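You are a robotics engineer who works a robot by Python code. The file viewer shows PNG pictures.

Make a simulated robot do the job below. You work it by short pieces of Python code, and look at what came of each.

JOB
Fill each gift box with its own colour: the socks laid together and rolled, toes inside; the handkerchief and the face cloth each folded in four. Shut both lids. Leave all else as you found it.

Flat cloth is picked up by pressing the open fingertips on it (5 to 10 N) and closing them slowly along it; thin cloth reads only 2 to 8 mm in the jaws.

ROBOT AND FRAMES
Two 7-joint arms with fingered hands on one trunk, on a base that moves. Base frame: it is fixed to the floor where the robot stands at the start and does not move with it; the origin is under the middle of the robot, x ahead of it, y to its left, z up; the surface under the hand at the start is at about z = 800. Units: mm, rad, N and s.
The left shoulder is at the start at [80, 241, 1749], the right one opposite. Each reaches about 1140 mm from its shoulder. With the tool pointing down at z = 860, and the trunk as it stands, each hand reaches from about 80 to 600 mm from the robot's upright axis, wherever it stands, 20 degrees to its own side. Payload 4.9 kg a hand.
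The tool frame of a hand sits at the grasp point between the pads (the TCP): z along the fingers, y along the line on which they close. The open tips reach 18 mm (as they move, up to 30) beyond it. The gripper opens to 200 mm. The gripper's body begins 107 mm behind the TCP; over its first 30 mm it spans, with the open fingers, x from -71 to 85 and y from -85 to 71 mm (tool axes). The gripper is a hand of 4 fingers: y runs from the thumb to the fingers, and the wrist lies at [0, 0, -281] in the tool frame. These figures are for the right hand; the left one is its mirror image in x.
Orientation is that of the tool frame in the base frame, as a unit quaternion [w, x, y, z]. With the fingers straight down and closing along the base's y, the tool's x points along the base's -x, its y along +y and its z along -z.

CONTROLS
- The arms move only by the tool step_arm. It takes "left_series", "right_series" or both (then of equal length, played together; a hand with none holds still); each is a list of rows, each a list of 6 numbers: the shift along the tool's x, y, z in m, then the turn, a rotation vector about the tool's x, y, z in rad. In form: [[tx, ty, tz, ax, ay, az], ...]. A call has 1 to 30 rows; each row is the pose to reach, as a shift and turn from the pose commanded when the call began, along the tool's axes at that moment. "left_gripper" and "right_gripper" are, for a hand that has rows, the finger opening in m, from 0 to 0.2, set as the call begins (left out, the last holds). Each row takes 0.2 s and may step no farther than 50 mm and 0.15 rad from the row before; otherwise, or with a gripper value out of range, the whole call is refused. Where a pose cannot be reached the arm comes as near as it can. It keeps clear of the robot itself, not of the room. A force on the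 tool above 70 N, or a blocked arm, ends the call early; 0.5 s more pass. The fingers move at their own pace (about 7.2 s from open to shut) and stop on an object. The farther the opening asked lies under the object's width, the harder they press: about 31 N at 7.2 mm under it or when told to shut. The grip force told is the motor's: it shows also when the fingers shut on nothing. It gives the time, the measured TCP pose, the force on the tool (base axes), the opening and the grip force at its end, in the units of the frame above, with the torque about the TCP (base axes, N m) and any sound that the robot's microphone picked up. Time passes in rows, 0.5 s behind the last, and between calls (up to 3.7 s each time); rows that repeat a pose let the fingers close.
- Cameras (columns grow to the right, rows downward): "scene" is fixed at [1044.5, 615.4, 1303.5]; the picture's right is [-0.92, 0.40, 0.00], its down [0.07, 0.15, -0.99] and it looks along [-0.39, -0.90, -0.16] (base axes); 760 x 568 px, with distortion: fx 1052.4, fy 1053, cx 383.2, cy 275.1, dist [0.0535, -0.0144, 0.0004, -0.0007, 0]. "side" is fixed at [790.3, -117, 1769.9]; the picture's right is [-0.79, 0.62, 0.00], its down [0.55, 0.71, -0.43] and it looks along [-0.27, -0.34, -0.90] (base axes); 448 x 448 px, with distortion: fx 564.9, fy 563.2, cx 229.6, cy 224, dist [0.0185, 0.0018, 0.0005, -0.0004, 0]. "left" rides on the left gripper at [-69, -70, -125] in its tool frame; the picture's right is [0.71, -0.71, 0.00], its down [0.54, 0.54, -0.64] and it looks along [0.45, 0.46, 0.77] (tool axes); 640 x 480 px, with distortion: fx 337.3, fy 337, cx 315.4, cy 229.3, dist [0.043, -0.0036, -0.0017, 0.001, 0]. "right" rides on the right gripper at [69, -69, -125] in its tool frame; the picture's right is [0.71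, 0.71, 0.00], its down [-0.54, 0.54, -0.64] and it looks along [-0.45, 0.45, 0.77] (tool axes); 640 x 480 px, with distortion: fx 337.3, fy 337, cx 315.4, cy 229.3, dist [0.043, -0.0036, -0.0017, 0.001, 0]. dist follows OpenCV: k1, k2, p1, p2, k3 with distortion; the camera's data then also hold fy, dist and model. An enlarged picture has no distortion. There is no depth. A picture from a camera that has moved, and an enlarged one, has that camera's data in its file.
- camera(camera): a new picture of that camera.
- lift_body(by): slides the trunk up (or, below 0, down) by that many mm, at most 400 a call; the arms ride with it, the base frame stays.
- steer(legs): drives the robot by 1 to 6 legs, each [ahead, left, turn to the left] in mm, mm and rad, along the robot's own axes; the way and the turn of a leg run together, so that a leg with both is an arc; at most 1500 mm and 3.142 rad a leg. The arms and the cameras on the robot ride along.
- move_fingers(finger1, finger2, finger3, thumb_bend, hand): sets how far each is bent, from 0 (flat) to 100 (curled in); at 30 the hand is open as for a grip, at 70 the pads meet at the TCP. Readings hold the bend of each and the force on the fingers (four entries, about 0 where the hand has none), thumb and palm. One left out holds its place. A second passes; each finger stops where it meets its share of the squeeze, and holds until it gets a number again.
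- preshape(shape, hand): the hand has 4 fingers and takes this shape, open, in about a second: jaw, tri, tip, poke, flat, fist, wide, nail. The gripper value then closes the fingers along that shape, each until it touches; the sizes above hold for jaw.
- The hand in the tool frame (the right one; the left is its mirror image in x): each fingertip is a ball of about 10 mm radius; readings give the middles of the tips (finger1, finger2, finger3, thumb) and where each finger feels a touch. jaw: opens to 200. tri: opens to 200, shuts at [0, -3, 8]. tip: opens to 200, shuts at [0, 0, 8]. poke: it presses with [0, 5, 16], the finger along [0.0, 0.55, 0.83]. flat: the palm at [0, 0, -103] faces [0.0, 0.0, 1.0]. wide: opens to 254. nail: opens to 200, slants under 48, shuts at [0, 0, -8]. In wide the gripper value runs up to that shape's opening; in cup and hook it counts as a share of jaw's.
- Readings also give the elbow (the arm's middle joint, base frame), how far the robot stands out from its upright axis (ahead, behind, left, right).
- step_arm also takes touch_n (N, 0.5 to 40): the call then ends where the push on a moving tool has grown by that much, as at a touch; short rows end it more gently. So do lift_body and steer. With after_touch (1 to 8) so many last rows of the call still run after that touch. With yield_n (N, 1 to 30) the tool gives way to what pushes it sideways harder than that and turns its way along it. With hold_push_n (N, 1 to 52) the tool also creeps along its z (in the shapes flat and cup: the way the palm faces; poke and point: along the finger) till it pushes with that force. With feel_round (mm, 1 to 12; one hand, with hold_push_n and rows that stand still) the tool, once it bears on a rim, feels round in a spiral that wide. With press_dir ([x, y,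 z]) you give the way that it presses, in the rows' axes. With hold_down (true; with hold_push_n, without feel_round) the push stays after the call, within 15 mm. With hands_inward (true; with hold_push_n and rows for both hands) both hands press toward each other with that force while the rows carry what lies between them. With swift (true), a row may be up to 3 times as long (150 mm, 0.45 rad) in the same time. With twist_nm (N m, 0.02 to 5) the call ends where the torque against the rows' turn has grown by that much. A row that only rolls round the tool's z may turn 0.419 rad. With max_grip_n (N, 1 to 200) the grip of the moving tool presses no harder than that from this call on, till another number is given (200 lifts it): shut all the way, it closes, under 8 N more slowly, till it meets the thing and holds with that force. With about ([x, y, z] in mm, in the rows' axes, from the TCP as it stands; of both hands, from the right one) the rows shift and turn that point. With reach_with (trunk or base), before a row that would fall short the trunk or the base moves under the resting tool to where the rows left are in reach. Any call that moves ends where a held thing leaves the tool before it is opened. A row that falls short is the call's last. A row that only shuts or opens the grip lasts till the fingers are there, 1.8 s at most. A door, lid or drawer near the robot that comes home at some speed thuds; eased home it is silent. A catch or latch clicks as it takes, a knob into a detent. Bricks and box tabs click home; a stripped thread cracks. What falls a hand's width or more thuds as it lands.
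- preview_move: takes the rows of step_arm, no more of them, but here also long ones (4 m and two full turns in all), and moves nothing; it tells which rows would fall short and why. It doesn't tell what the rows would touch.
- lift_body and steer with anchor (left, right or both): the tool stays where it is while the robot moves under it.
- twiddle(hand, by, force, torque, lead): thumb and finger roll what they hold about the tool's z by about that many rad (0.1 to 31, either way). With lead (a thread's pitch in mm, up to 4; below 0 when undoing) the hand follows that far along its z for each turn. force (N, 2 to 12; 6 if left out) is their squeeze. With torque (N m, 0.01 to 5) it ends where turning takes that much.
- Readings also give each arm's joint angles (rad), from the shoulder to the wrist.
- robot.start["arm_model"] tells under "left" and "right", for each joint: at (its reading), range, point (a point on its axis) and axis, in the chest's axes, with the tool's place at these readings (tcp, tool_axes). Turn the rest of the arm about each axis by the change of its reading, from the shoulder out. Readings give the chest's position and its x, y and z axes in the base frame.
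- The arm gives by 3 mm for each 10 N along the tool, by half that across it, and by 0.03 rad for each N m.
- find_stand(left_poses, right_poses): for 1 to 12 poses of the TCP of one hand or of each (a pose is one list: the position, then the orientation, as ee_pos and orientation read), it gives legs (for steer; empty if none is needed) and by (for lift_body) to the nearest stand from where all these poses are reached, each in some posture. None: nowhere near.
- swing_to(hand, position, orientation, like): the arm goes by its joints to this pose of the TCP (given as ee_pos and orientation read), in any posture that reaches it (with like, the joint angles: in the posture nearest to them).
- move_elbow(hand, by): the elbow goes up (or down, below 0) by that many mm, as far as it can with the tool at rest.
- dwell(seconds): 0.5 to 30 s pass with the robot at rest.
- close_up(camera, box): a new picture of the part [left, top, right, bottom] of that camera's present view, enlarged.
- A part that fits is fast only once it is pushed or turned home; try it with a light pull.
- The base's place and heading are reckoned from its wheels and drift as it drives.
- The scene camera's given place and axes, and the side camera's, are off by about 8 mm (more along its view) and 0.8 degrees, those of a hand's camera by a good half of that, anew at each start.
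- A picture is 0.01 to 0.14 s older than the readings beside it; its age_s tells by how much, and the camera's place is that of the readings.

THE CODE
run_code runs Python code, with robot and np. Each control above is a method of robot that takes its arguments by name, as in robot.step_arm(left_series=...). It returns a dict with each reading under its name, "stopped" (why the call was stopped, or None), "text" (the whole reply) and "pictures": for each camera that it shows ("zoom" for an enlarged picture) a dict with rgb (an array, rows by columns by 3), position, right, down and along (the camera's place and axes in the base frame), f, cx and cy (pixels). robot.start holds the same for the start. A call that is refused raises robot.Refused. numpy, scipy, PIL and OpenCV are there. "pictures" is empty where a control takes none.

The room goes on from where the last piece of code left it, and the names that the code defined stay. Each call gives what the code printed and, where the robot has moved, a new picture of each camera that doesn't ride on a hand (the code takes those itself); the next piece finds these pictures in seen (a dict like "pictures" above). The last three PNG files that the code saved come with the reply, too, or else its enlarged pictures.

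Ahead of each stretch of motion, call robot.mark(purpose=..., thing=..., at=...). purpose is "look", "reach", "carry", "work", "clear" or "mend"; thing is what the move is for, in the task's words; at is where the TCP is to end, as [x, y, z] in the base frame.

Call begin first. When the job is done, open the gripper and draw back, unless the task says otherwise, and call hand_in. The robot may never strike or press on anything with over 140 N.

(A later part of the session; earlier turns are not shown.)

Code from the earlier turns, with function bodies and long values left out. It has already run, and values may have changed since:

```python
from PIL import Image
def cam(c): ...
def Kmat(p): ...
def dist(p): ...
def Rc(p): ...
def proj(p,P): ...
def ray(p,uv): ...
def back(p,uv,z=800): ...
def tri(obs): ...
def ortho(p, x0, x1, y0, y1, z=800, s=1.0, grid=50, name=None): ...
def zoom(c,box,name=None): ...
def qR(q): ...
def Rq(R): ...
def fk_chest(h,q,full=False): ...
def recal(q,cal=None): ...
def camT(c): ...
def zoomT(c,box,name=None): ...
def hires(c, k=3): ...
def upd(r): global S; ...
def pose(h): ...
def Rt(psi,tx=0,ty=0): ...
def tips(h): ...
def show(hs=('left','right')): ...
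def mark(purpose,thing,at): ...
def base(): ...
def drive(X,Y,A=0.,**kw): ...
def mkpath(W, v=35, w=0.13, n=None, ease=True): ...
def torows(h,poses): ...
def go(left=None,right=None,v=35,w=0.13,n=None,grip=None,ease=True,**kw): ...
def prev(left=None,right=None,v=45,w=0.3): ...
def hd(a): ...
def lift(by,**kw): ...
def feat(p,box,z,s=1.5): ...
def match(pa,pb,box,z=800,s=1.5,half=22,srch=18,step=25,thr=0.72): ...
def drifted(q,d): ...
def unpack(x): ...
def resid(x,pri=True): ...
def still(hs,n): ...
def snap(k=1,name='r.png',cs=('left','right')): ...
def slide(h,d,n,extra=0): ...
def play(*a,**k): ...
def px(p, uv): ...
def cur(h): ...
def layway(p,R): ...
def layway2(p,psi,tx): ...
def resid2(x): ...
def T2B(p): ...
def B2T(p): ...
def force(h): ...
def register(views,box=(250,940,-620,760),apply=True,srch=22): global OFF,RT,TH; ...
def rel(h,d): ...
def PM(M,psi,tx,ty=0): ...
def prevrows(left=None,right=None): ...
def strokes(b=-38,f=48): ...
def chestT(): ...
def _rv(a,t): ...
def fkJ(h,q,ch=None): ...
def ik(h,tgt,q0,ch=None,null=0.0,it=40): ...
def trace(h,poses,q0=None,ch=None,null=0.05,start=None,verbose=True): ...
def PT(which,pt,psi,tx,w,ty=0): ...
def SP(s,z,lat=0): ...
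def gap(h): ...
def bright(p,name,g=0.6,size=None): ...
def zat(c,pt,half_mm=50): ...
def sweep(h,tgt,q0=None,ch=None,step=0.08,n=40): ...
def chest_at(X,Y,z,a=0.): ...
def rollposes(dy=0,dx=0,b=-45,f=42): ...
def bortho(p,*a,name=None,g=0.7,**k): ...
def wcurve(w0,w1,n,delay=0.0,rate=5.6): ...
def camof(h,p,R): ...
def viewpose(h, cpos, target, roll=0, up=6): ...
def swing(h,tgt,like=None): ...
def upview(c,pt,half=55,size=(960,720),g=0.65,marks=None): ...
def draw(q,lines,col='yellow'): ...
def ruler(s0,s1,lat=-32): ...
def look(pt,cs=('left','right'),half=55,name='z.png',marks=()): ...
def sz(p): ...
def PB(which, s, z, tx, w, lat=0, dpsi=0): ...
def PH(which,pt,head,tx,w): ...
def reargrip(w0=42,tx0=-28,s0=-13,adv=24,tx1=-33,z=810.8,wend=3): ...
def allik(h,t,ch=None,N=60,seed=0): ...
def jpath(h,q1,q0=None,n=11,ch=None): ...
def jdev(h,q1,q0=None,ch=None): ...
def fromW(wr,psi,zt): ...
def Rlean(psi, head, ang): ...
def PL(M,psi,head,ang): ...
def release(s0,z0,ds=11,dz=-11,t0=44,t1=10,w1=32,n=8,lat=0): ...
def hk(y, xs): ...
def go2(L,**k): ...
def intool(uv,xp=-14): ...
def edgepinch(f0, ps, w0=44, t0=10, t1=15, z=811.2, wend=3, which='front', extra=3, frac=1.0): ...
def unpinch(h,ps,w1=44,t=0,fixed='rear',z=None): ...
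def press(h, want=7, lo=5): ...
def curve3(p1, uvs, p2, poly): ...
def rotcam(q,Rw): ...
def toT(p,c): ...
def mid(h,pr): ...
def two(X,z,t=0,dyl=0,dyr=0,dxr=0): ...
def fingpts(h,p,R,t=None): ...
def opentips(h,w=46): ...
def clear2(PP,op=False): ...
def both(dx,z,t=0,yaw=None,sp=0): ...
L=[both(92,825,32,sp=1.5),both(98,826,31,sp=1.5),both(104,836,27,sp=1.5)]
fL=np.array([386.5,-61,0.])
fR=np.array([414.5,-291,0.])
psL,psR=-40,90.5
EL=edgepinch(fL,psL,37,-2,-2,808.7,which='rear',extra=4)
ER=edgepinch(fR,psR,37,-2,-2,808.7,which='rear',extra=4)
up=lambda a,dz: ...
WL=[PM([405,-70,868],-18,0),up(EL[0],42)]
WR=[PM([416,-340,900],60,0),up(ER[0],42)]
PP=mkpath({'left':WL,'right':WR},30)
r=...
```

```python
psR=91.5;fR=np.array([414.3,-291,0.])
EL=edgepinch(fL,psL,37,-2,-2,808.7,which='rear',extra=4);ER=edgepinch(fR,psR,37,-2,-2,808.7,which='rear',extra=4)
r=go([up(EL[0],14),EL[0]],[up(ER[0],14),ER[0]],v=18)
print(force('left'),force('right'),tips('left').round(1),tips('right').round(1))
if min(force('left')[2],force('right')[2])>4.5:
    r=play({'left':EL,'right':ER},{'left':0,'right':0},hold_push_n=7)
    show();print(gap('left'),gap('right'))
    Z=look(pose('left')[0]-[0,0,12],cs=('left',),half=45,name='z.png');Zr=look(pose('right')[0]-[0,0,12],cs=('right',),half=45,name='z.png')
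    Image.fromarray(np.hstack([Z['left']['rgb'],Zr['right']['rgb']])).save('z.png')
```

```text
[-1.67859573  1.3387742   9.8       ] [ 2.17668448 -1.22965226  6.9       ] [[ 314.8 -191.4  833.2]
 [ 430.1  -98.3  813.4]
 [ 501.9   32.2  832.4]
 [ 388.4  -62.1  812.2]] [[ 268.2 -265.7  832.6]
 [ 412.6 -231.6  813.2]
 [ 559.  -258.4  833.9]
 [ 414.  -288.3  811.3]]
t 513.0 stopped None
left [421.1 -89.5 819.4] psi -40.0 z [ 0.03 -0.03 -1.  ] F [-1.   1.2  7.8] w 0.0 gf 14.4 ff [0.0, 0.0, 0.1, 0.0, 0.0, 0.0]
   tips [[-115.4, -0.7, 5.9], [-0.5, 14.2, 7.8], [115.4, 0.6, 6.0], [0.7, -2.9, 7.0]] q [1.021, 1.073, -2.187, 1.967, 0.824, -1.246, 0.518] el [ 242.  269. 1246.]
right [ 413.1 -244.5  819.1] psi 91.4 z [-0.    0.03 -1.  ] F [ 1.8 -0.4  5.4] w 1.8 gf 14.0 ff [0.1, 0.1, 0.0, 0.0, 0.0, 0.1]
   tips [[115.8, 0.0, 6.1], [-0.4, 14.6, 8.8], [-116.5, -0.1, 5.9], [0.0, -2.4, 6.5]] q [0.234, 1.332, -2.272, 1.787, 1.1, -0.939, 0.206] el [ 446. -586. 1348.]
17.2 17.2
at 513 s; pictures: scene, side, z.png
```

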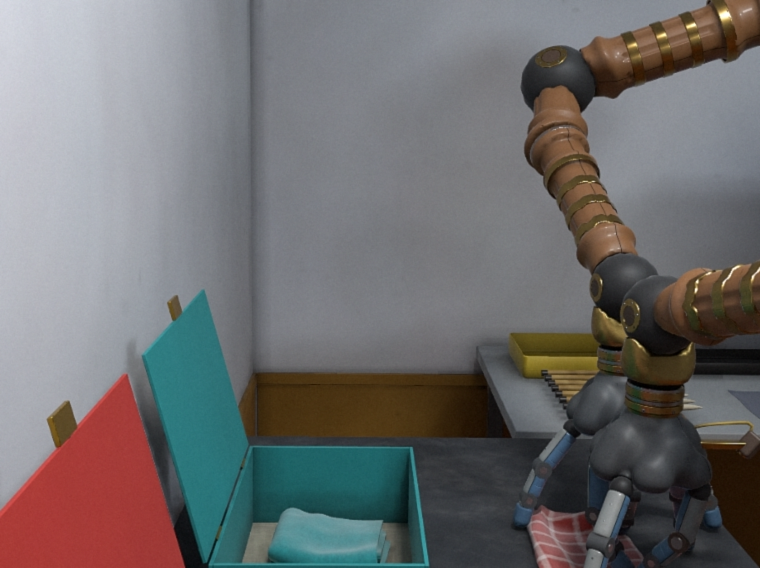

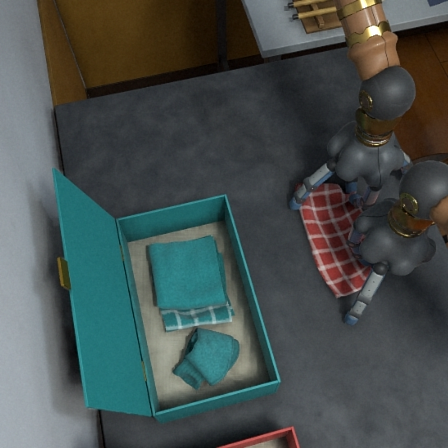

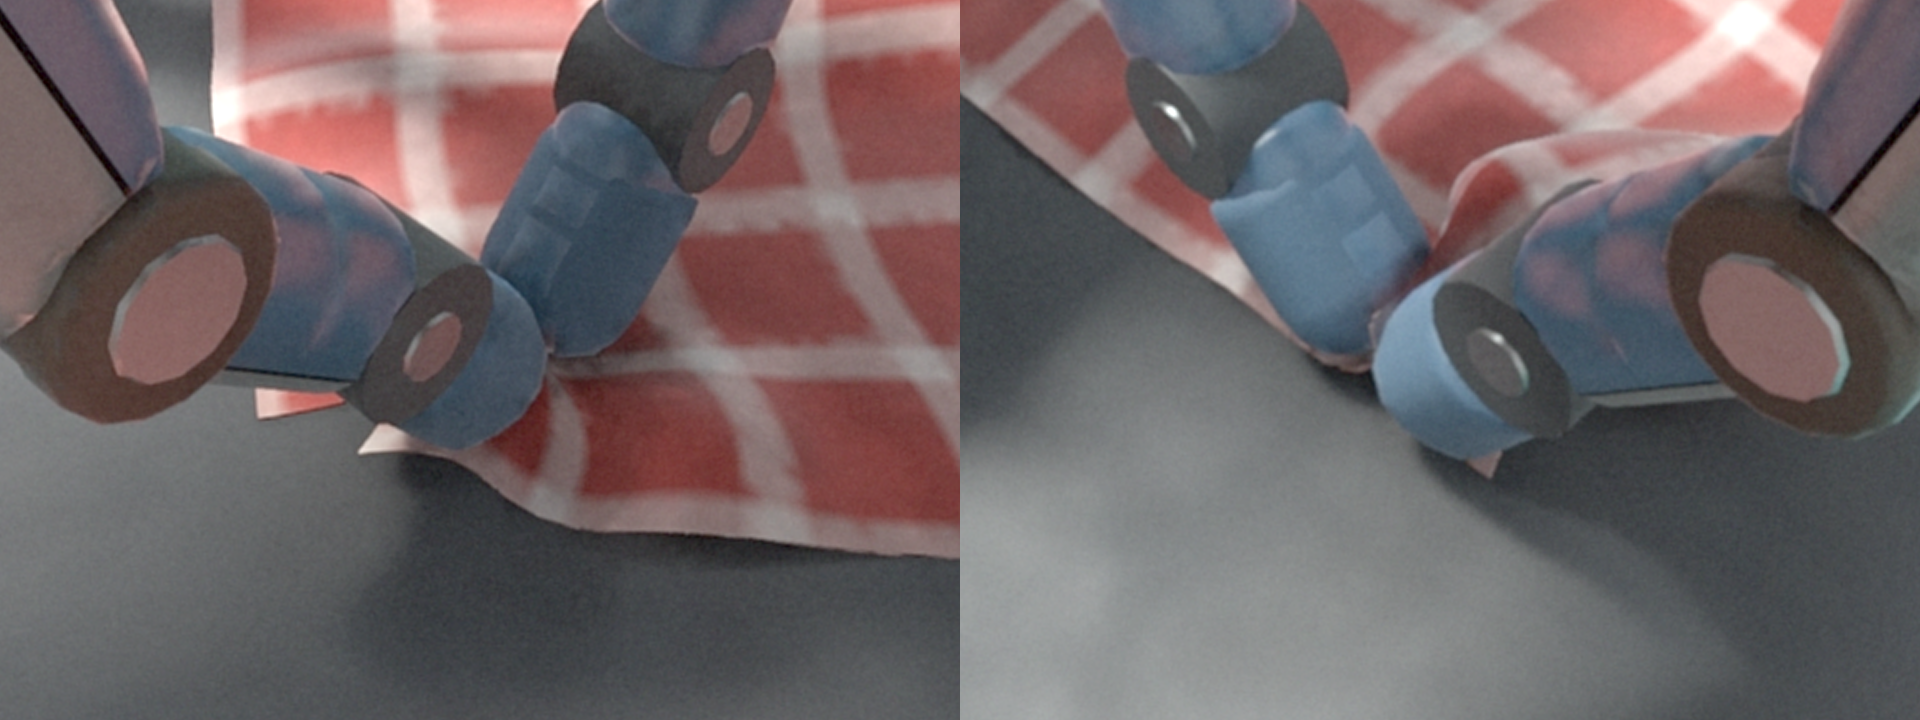

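```python
mL=(tips('left')[1]+tips('left')[3])/2;mR=(tips('right')[1]+tips('right')[3])/2;print(mL,mR)
cL=mid('left',pose('left'));cR=mid('right',pose('right'));print(cL,cR)
def two2(dl,dr,z,t=-2): return PM([cL[0]+dl[0],cL[1]+dl[1],z],psL,t),PM([cR[0]+dr[0],cR[1]+dr[1],z],psR,t)
L=[two2((2,0),(1,0),826),two2((18,0),(12,0),856)]
r=go2(L,v=14)
show();print(gap('left'),gap('right'))
P=snap(1)
```

```text
[425.68880402 -93.21351964 812.23355726] [ 413.09382511 -238.156327    811.66496718]
[421.31425652 -89.68196293 811.40654975] [ 413.04296404 -244.2436984   811.10476844]
t 514.6 stopped None
left [439.  -90.2 864.1] psi -40.0 z [ 0.02 -0.02 -1.  ] F [-1.3 -0.  -0.4] w 0.0 gf 13.8 ff [0.1, 0.0, 0.0, 0.1, 0.0, 0.0]
   tips [[-115.4, -0.7, 5.9], [-0.1, 13.4, 7.5], [115.4, 0.6, 6.0], [0.3, -2.1, 5.1]] q [1.002, 1.117, -2.108, 2.016, 0.894, -1.314, 0.518] el [ 256.  273. 1265.]
right [ 425.2 -245.2  864. ] psi 91.4 z [-0.    0.03 -1.  ] F [ 3.5  0.5 -1.1] w 1.4 gf 13.2 ff [0.0, 0.0, 0.0, 0.0, 0.0, 0.0]
   tips [[115.8, 0.0, 6.1], [-0.4, 14.6, 8.8], [-116.5, -0.1, 5.9], [0.0, -2.4, 6.5]] q [0.255, 1.405, -2.231, 1.85, 1.161, -0.972, 0.192] el [ 453. -598. 1381.]
15.7 17.2
at 515 s; pictures: scene, side, r.png
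```

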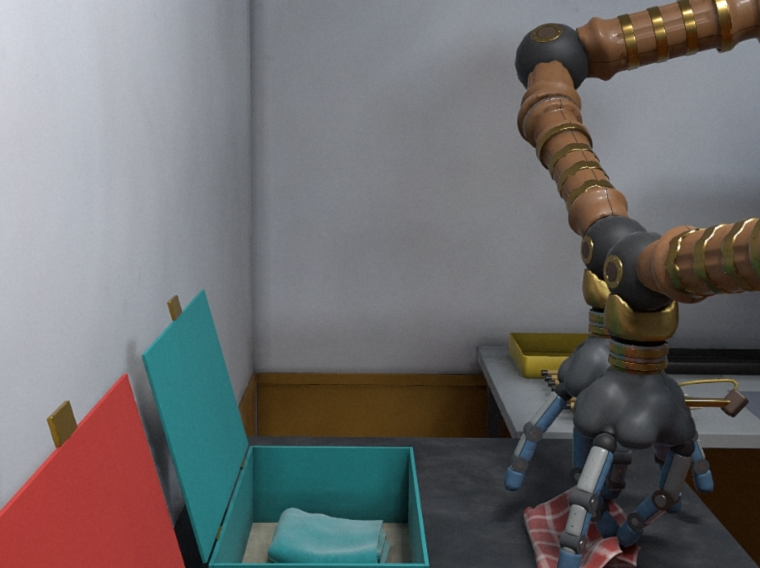

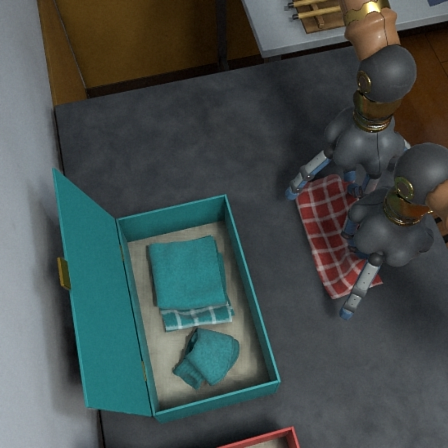

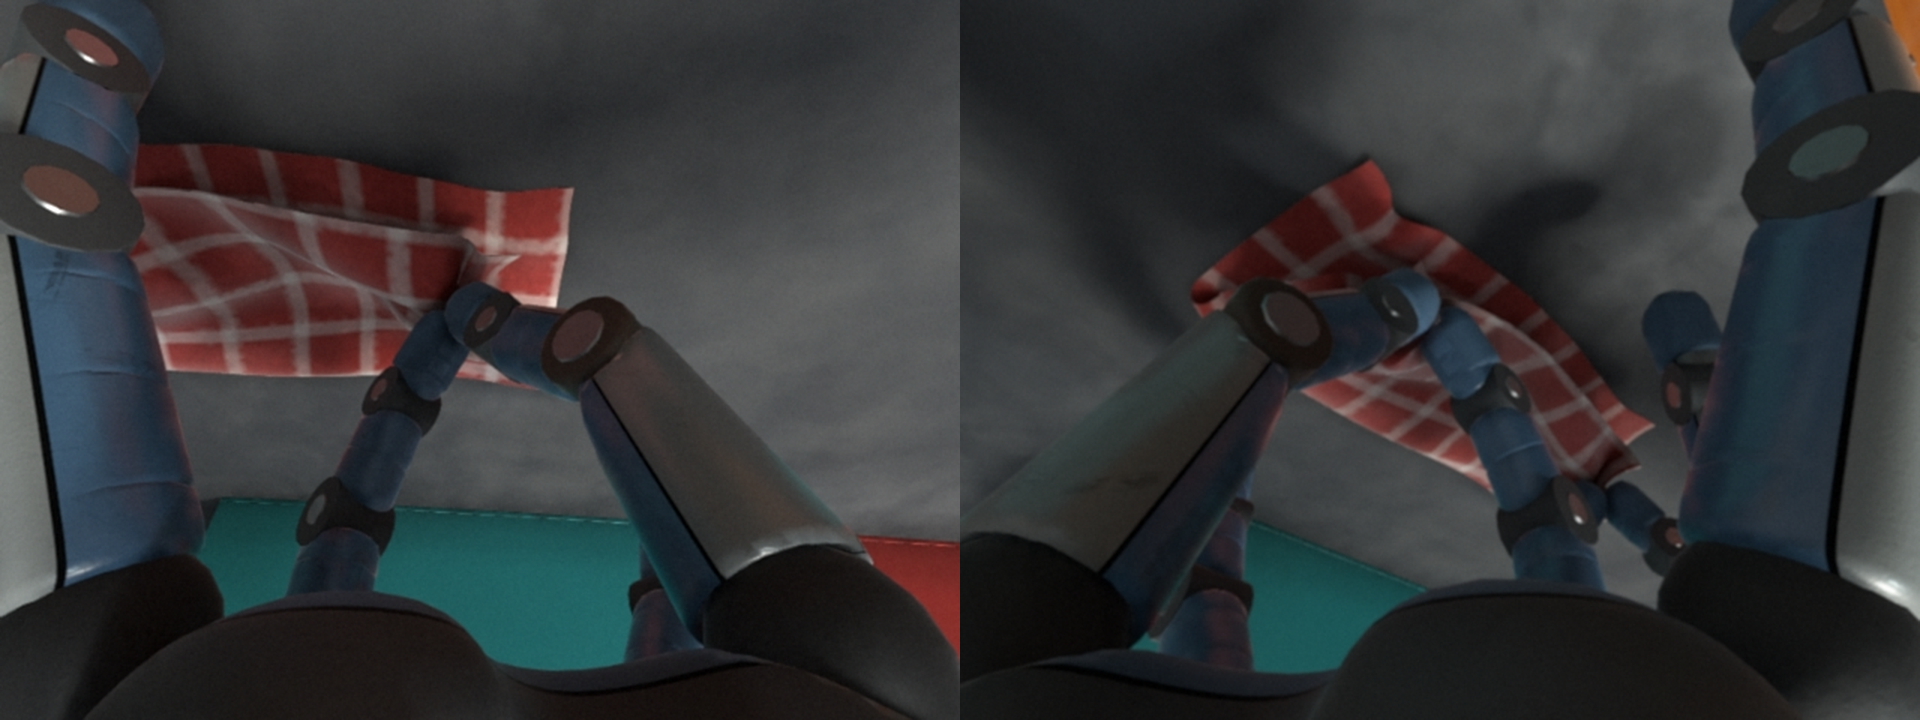

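```python
P=snap(3)
a=bortho(P['left'],390,560,-250,-20,z=801,s=4,grid=20,name='o1.png')
a=bortho(P['right'],390,560,-320,-20,z=801,s=4,grid=20,name='o2.png')
Z=look(pose('left')[0]-[0,0,20],cs=('left','right'),half=45,name='z.png')
```

```text
at 515 s; pictures: o1.png, o2.png, z.png
```

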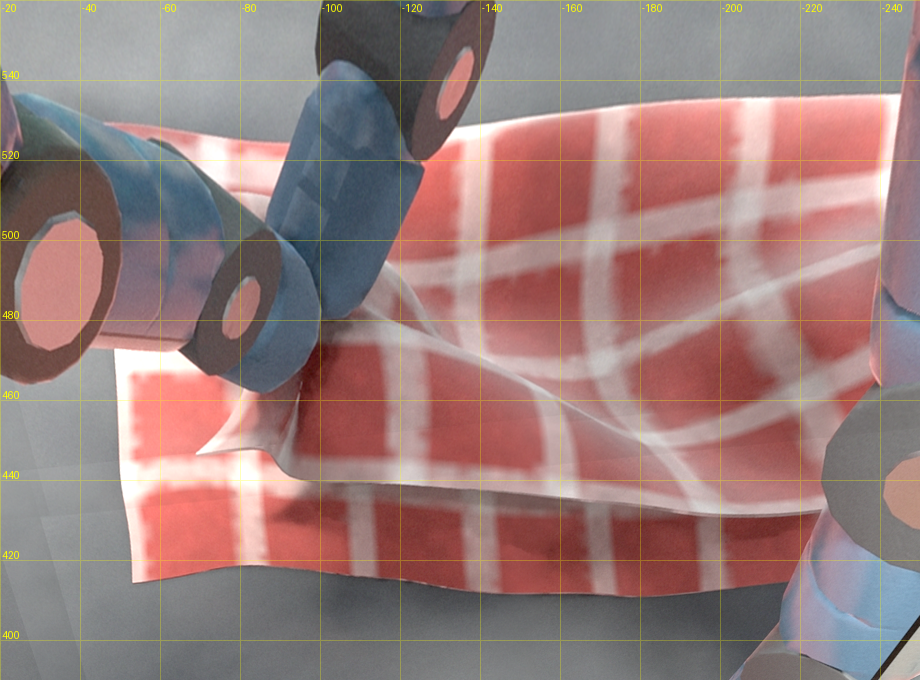

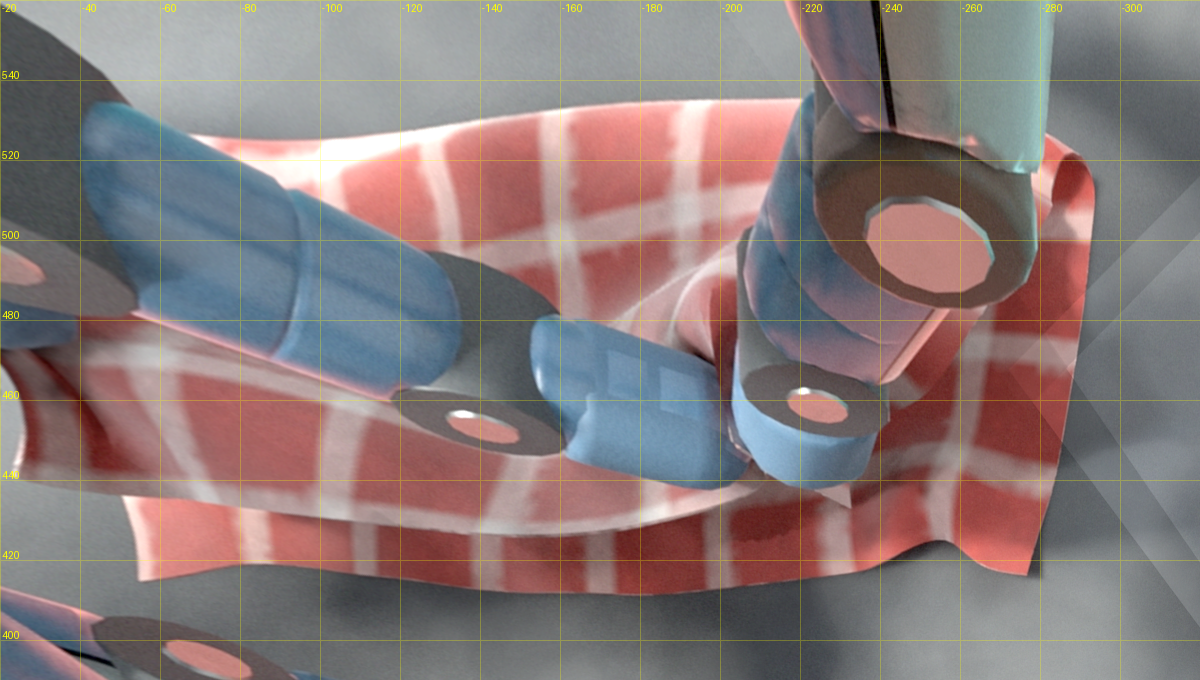

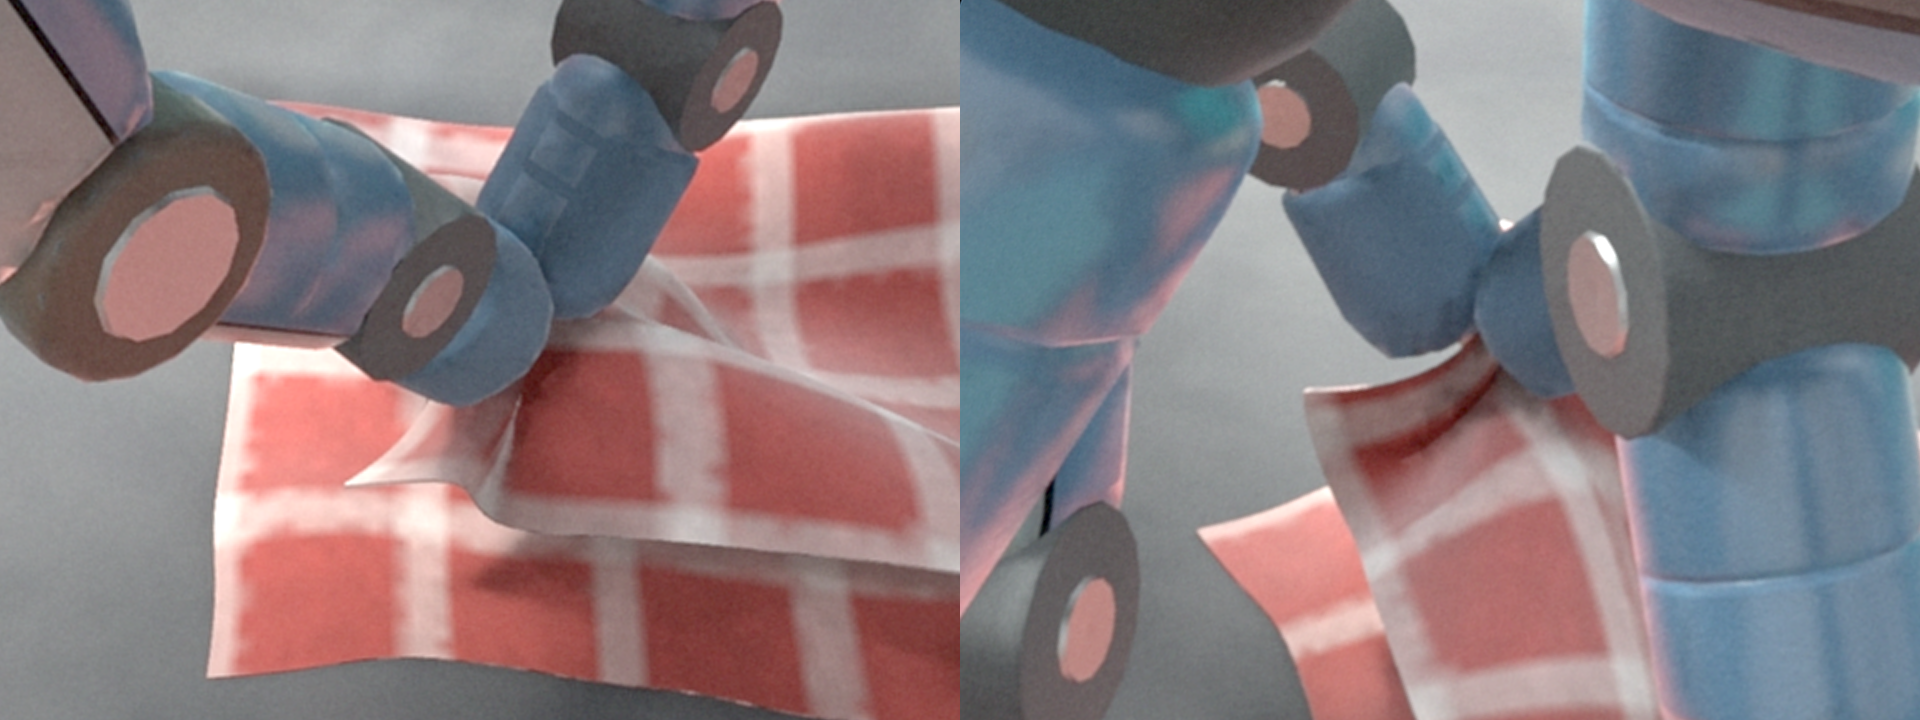

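```python
def tw(a,b,pl=-40,t=-2): return PM(a,pl,t),PM(b,psR,t)
L=[tw((472,-89,884),(462,-244,898),-42),tw((511,-88,899),(505,-243,925),-44),tw((547,-88,897),(543,-242,928),-45)]
print(clear2(mkpath({'left':[a[0] for a in L],'right':[a[1] for a in L]})))
r=go2(L,v=18)
show();print(gap('left'),gap('right'))
P=snap(1)
Z=look([520,-170,850],cs=('scene','side'),half=120,name='z.png')
```

```text
[59, 62, 66, 69, 70, 70]
t 517.1 stopped None
left [547.  -89.1 905.3] psi -45.1 z [ 0.02 -0.03 -1.  ] F [-0.8  2.7 -0.5] w 0.0 gf 11.6 ff [0.0, 0.0, 0.1, 0.0, 0.0, 0.0]
   tips [[-115.4, -0.7, 5.9], [0.1, 11.8, 7.5], [115.4, 0.6, 6.0], [0.3, -2.1, 5.1]] q [0.862, 1.189, -1.929, 1.815, 1.091, -1.309, 0.283] el [ 311.  247. 1300.]
right [ 542.7 -242.5  936. ] psi 91.4 z [-0.    0.03 -1.  ] F [ 0.  -1.1  0. ] w 1.4 gf 14.3 ff [0.1, 0.1, 0.0, 0.1, 0.0, 0.0]
   tips [[115.8, 0.0, 6.1], [-0.4, 14.6, 8.8], [-116.5, -0.1, 5.9], [0.0, -2.4, 6.5]] q [0.269, 1.508, -2.107, 1.676, 1.436, -1.011, -0.126] el [ 460. -602. 1431.]
14.1 17.2
at 517 s; pictures: scene, side, r.png, z.png
```

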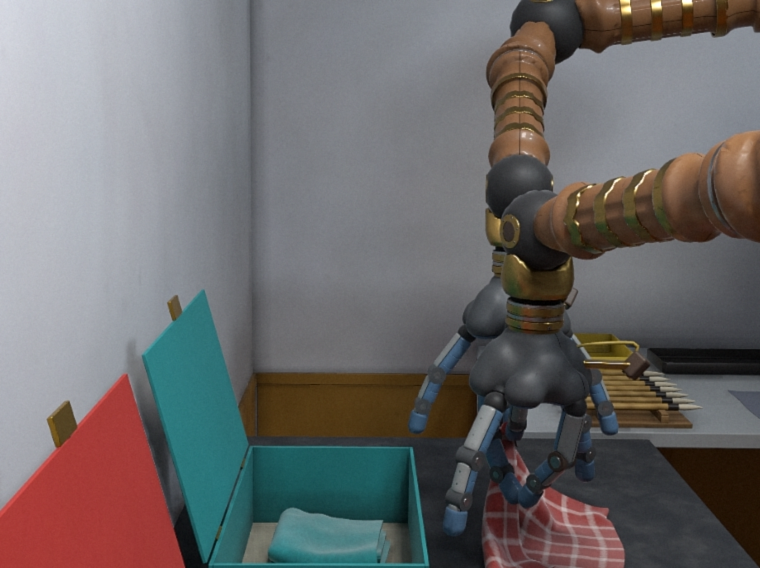

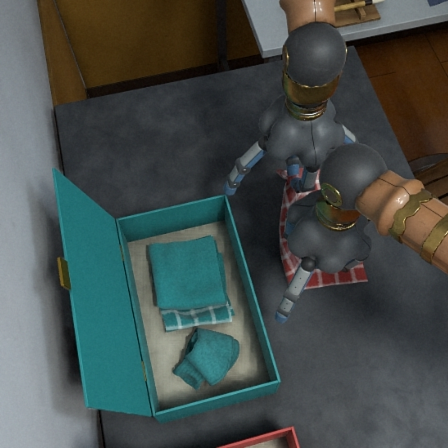

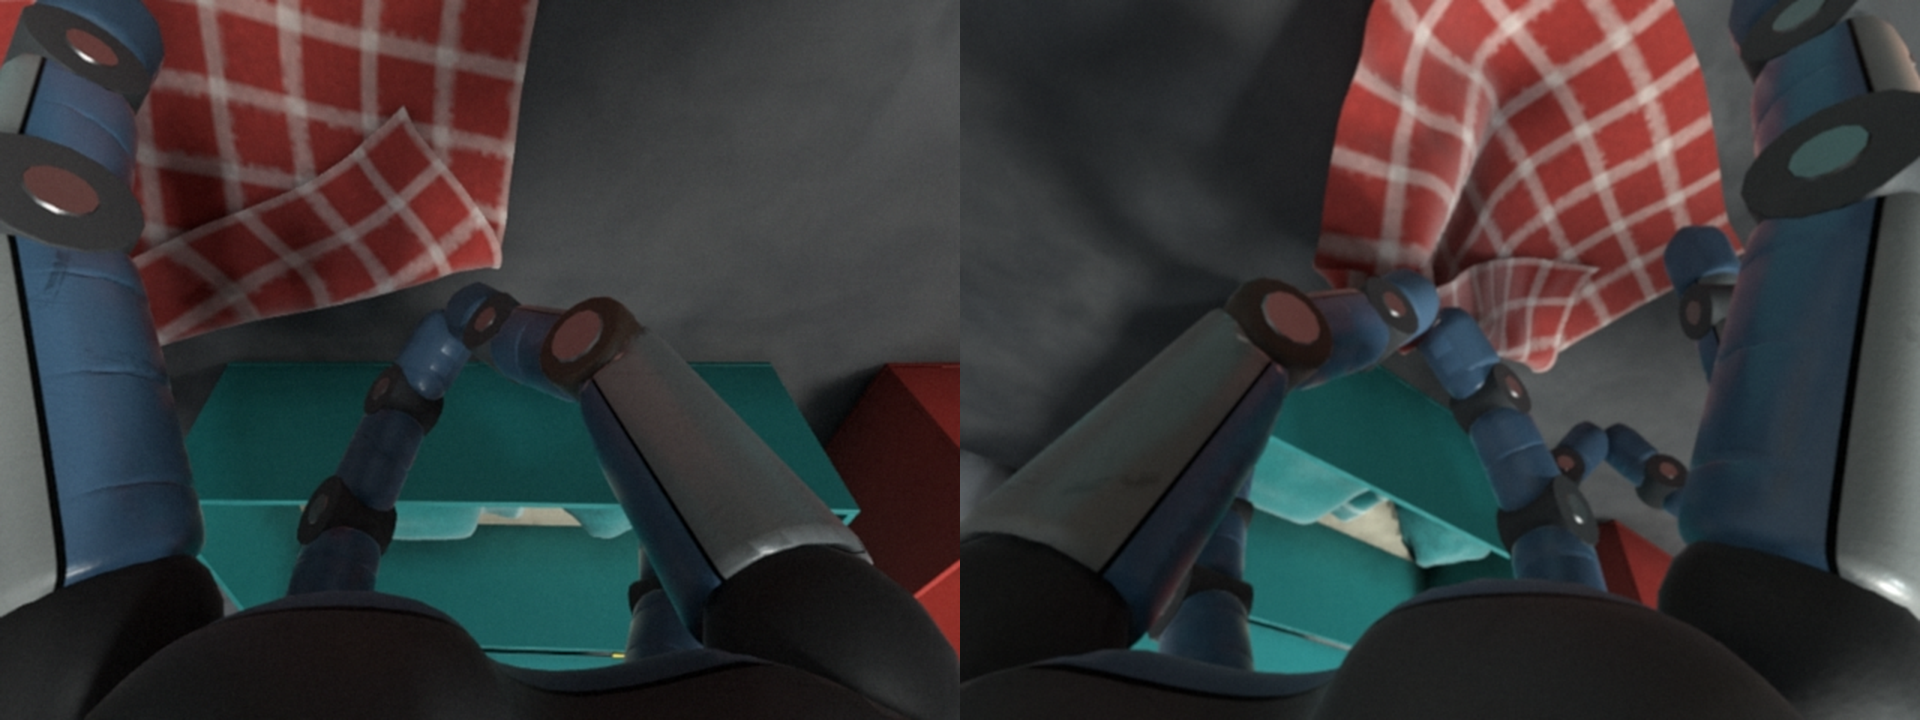

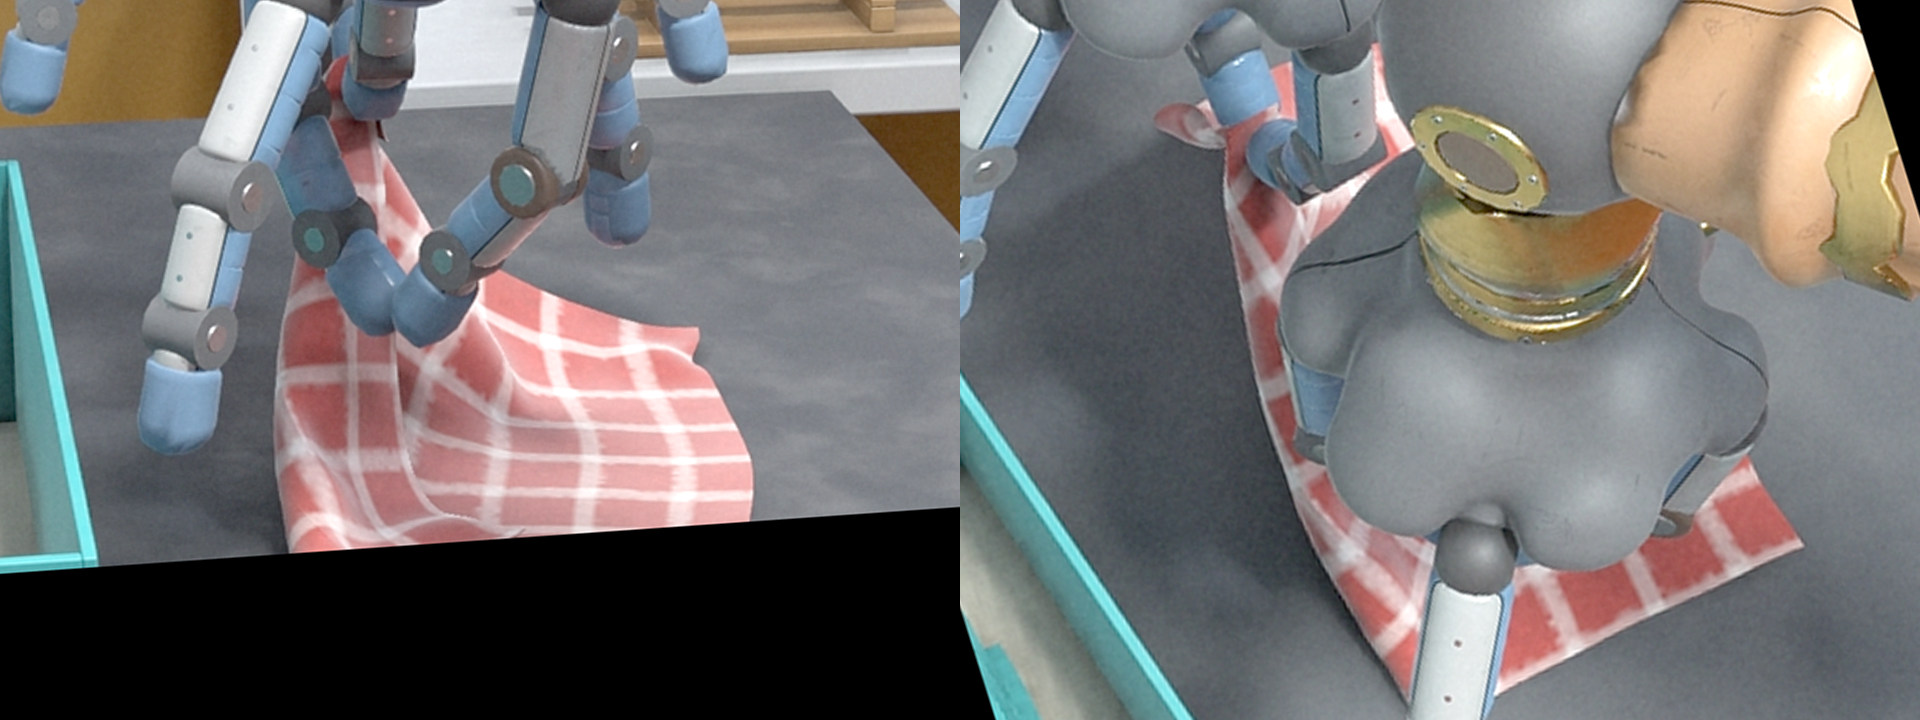

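```python
WR=[PM([525,-285,1030],91,0),PM([475,-355,1125],91,0),PM([435,-400,1185],91,0)]
WL=[PM([520,-50,965],-32,0,-15),PM([470,-90,1000],-12,0,-52),PM([440,-175,1005],0,0,-80)]
PP=mkpath({'left':WL,'right':WR},35,0.14);print(clear2(PP,True))
print([int(fingpts('left',*a,opentips('left'))[:,2].min()) for a in PP['left']])
trace('left',WL+[PM([440,-330,985],0,0,-80)]);trace('right',WR)
r=prev(WL,WR)
```

```text
[70, 84, 96, 105, 108, 110, 116, 124, 136, 151, 162, 171, 175, 176]
[909, 933, 944, 945, 936, 927, 918, 909, 898, 887, 878, 870, 866, 864]
0 [ 1.02  1.21 -1.81  1.83  1.41 -1.37  0.27] mg 0.64 j6 e 0.000 el [ 269.  301. 1312.]
1 [ 1.33  0.97 -1.77  1.79  1.83 -1.3   0.17] mg 0.54 j1 e 0.000 el [ 145.  311. 1219.]
2 [ 1.58  0.7  -1.95  1.76  2.06 -1.17 -0.03] mg 0.29 j1 e 0.000 el [  53.  241. 1125.]
3 [ 1.35  0.61 -2.    1.77  1.95 -0.9   0.05] mg 0.51 j1 e 0.000 el [ 106.  192. 1100.]
0 [ 0.42  1.6  -1.96  1.88  1.47 -1.19 -0.11] mg 0.57 j2 e 0.000 el [ 450. -661. 1477.]
1 [ 0.65  1.68 -1.8   2.15  1.53 -1.32 -0.09] mg 0.42 j4 e 0.000 el [ 406. -750. 1519.]
2 [ 0.81  1.7  -1.65  2.3   1.61 -1.42 -0.09] mg 0.26 j4 e 0.000 el [ 365. -804. 1534.]
every row is in reach
left fingertips at the last pose, as now bent (base frame): [[326.0, -353.0, 1114.0], [345.0, -339.0, 1006.0], [342.0, -317.0, 895.0], [330.0, -331.0, 1005.0]]
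right fingertips at the last pose, as now bent (base frame): [[132.0, -494.0, 1186.0], [245.0, -525.0, 1184.0], [346.0, -583.0, 1186.0], [238.0, -542.0, 1185.0]]
at 517 s; pictures: scene, side
```

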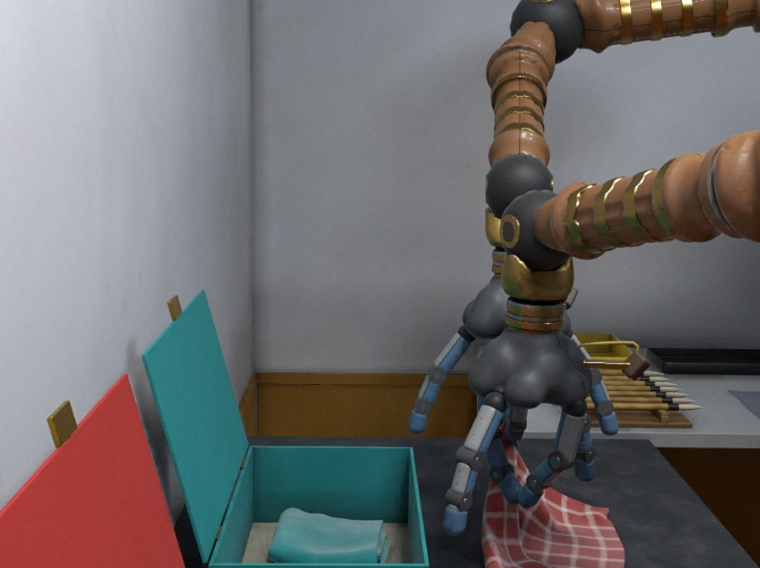

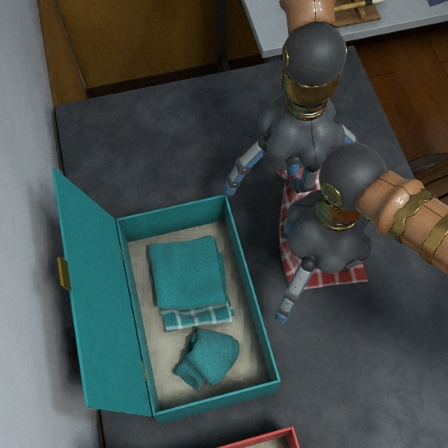

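```python
mark('mend','red handkerchief',WR[-1][0])
r=go(WL,WR,v=30,w=0.13,grip={'left':46})
show();print(gap('left'),gap('right'))
P=snap(1)
Z=look([435,-400,1010],cs=('scene','left'),half=200,name='z.png')
```

```text
t 521.7 stopped None
left [ 439.2 -168.3 1005.7] psi 1.4 z [ 0.   -0.98 -0.18] F [ 0.8 -3.4  4.7] w 45.4 gf 0.0 ff [0.0, 0.1, 0.0, 0.0, 0.0, 0.0]
   tips [[-146.0, 0.3, -13.4], [0.6, 33.8, 7.3], [145.9, 0.0, -13.7], [0.0, -32.7, 8.5]] q [1.63, 0.637, -1.922, 1.756, 1.993, -1.243, 0.007] el [  39.  216. 1113.]
right [ 435.4 -401.2 1192. ] psi 91.4 z [ 0.  0. -1.] F [ 2.9  1.7 -2.4] w 1.4 gf 14.1 ff [0.0, 0.1, 0.0, 0.0, 0.0, 0.0]
   tips [[115.8, 0.0, 6.1], [-0.4, 14.6, 8.8], [-116.5, -0.1, 5.9], [0.0, -2.4, 6.5]] q [0.766, 1.892, -1.768, 2.307, 1.679, -1.21, -0.098] el [ 359. -786. 1615.]
66.5 17.2
at 523 s; pictures: scene, side, r.png, z.png
```

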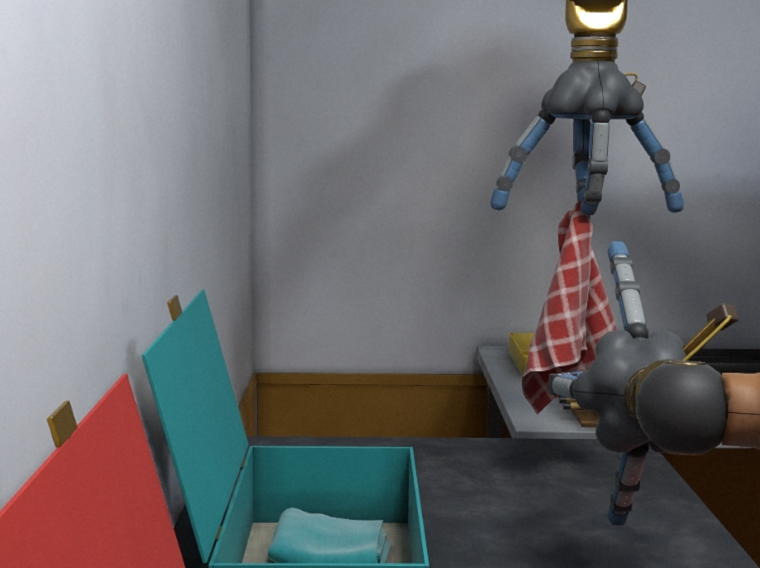

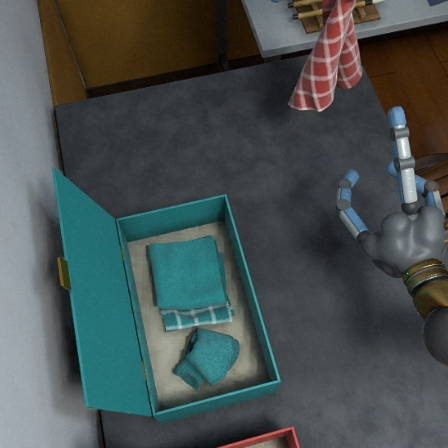

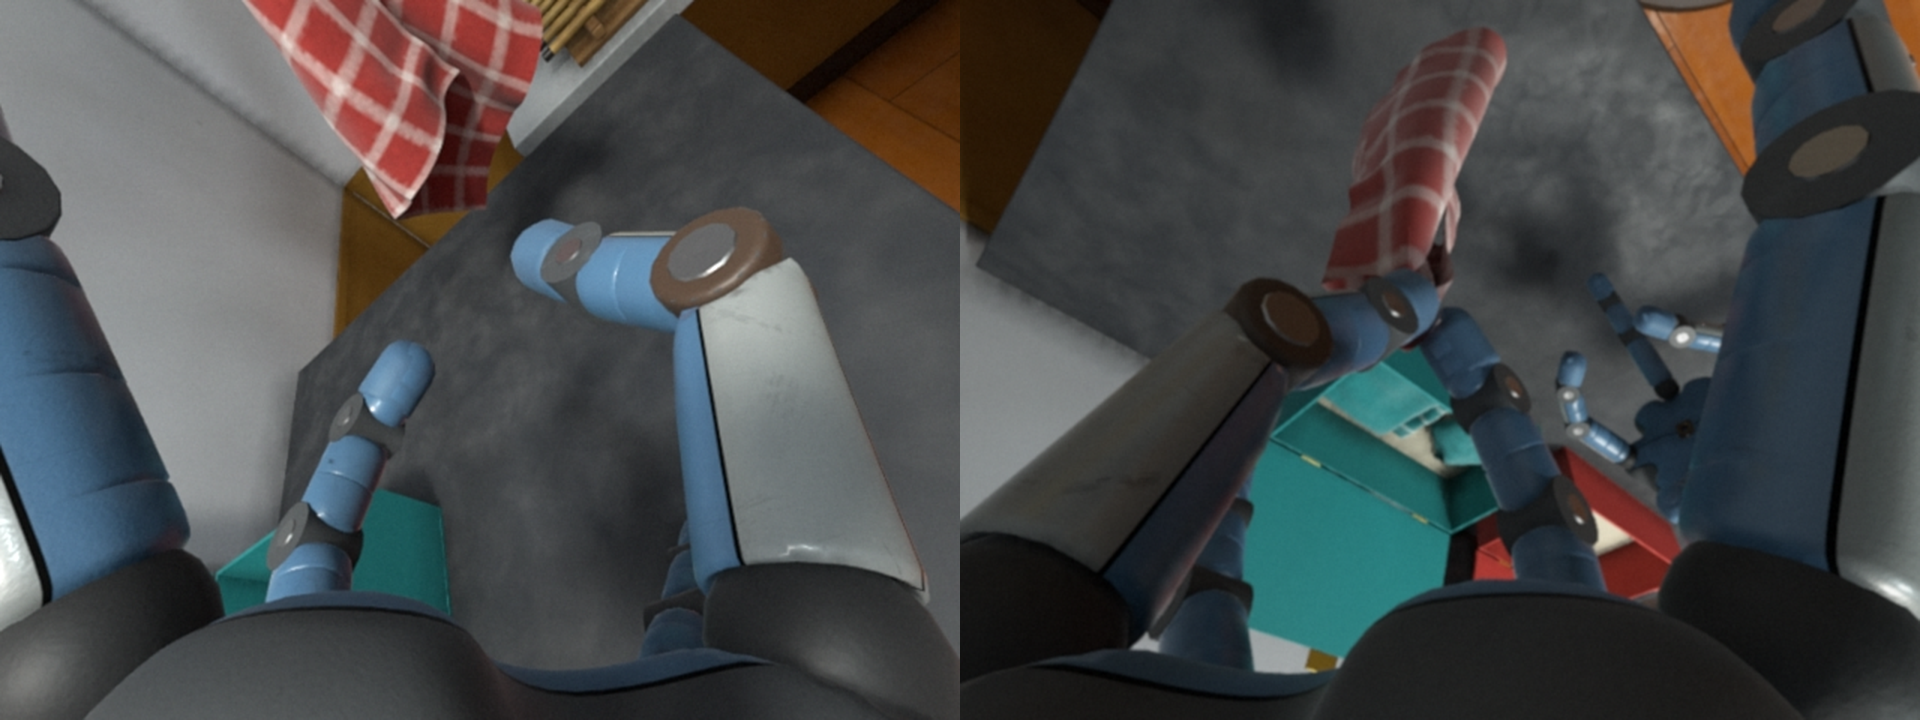

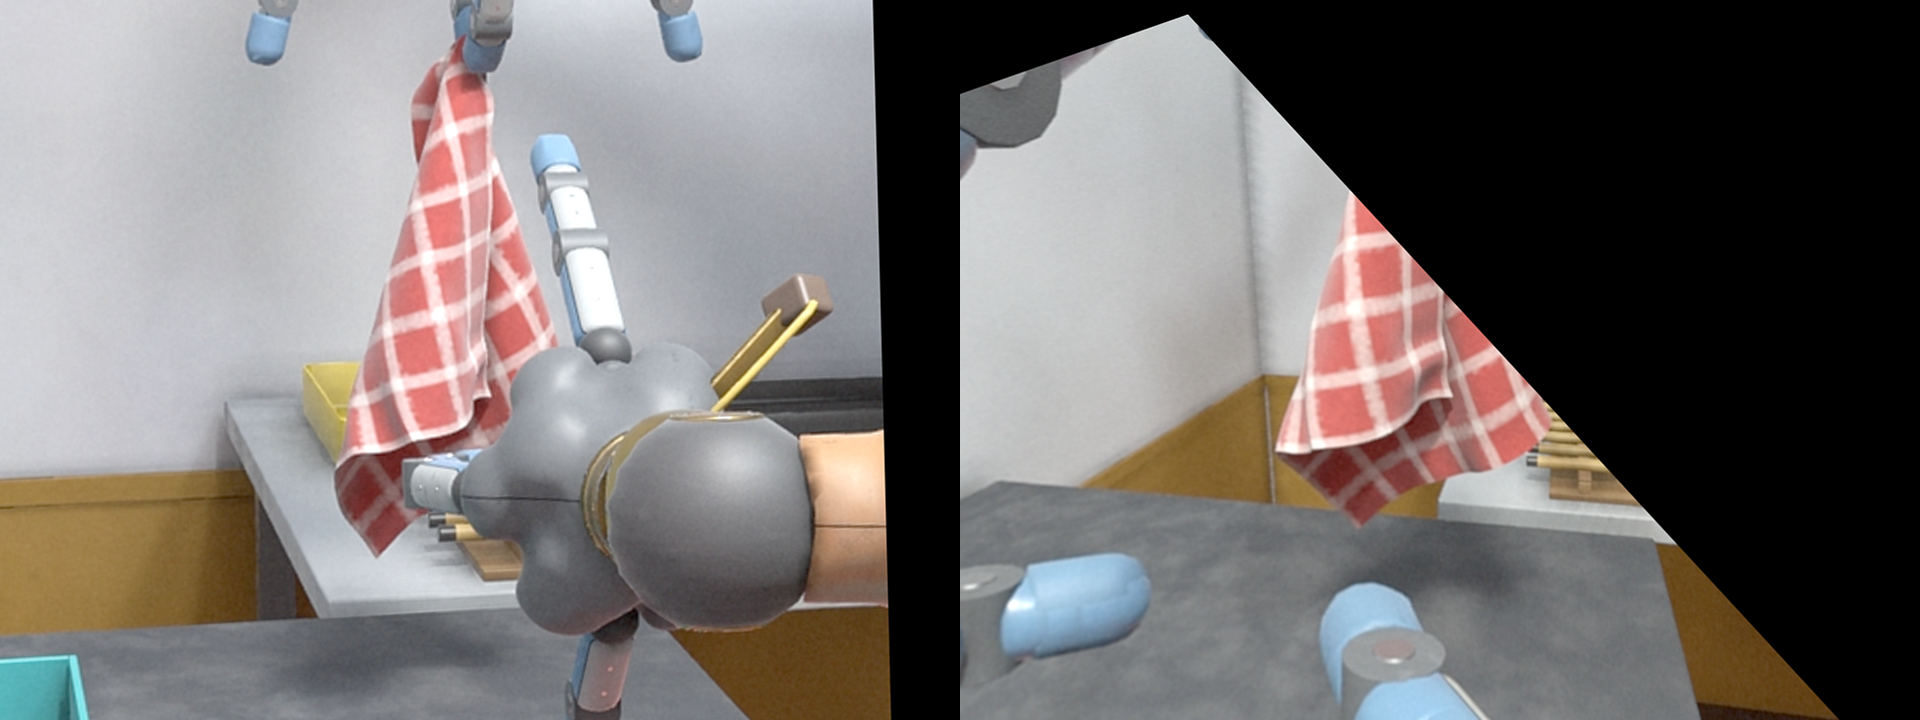

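```python
Z=look([440,-400,965],cs=('scene','left'),half=85,name='z.png')
Z2=look([440,-400,985],cs=('side','right'),half=95,name='z2.png')
```

```text
at 523 s; pictures: z.png, z2.png
```

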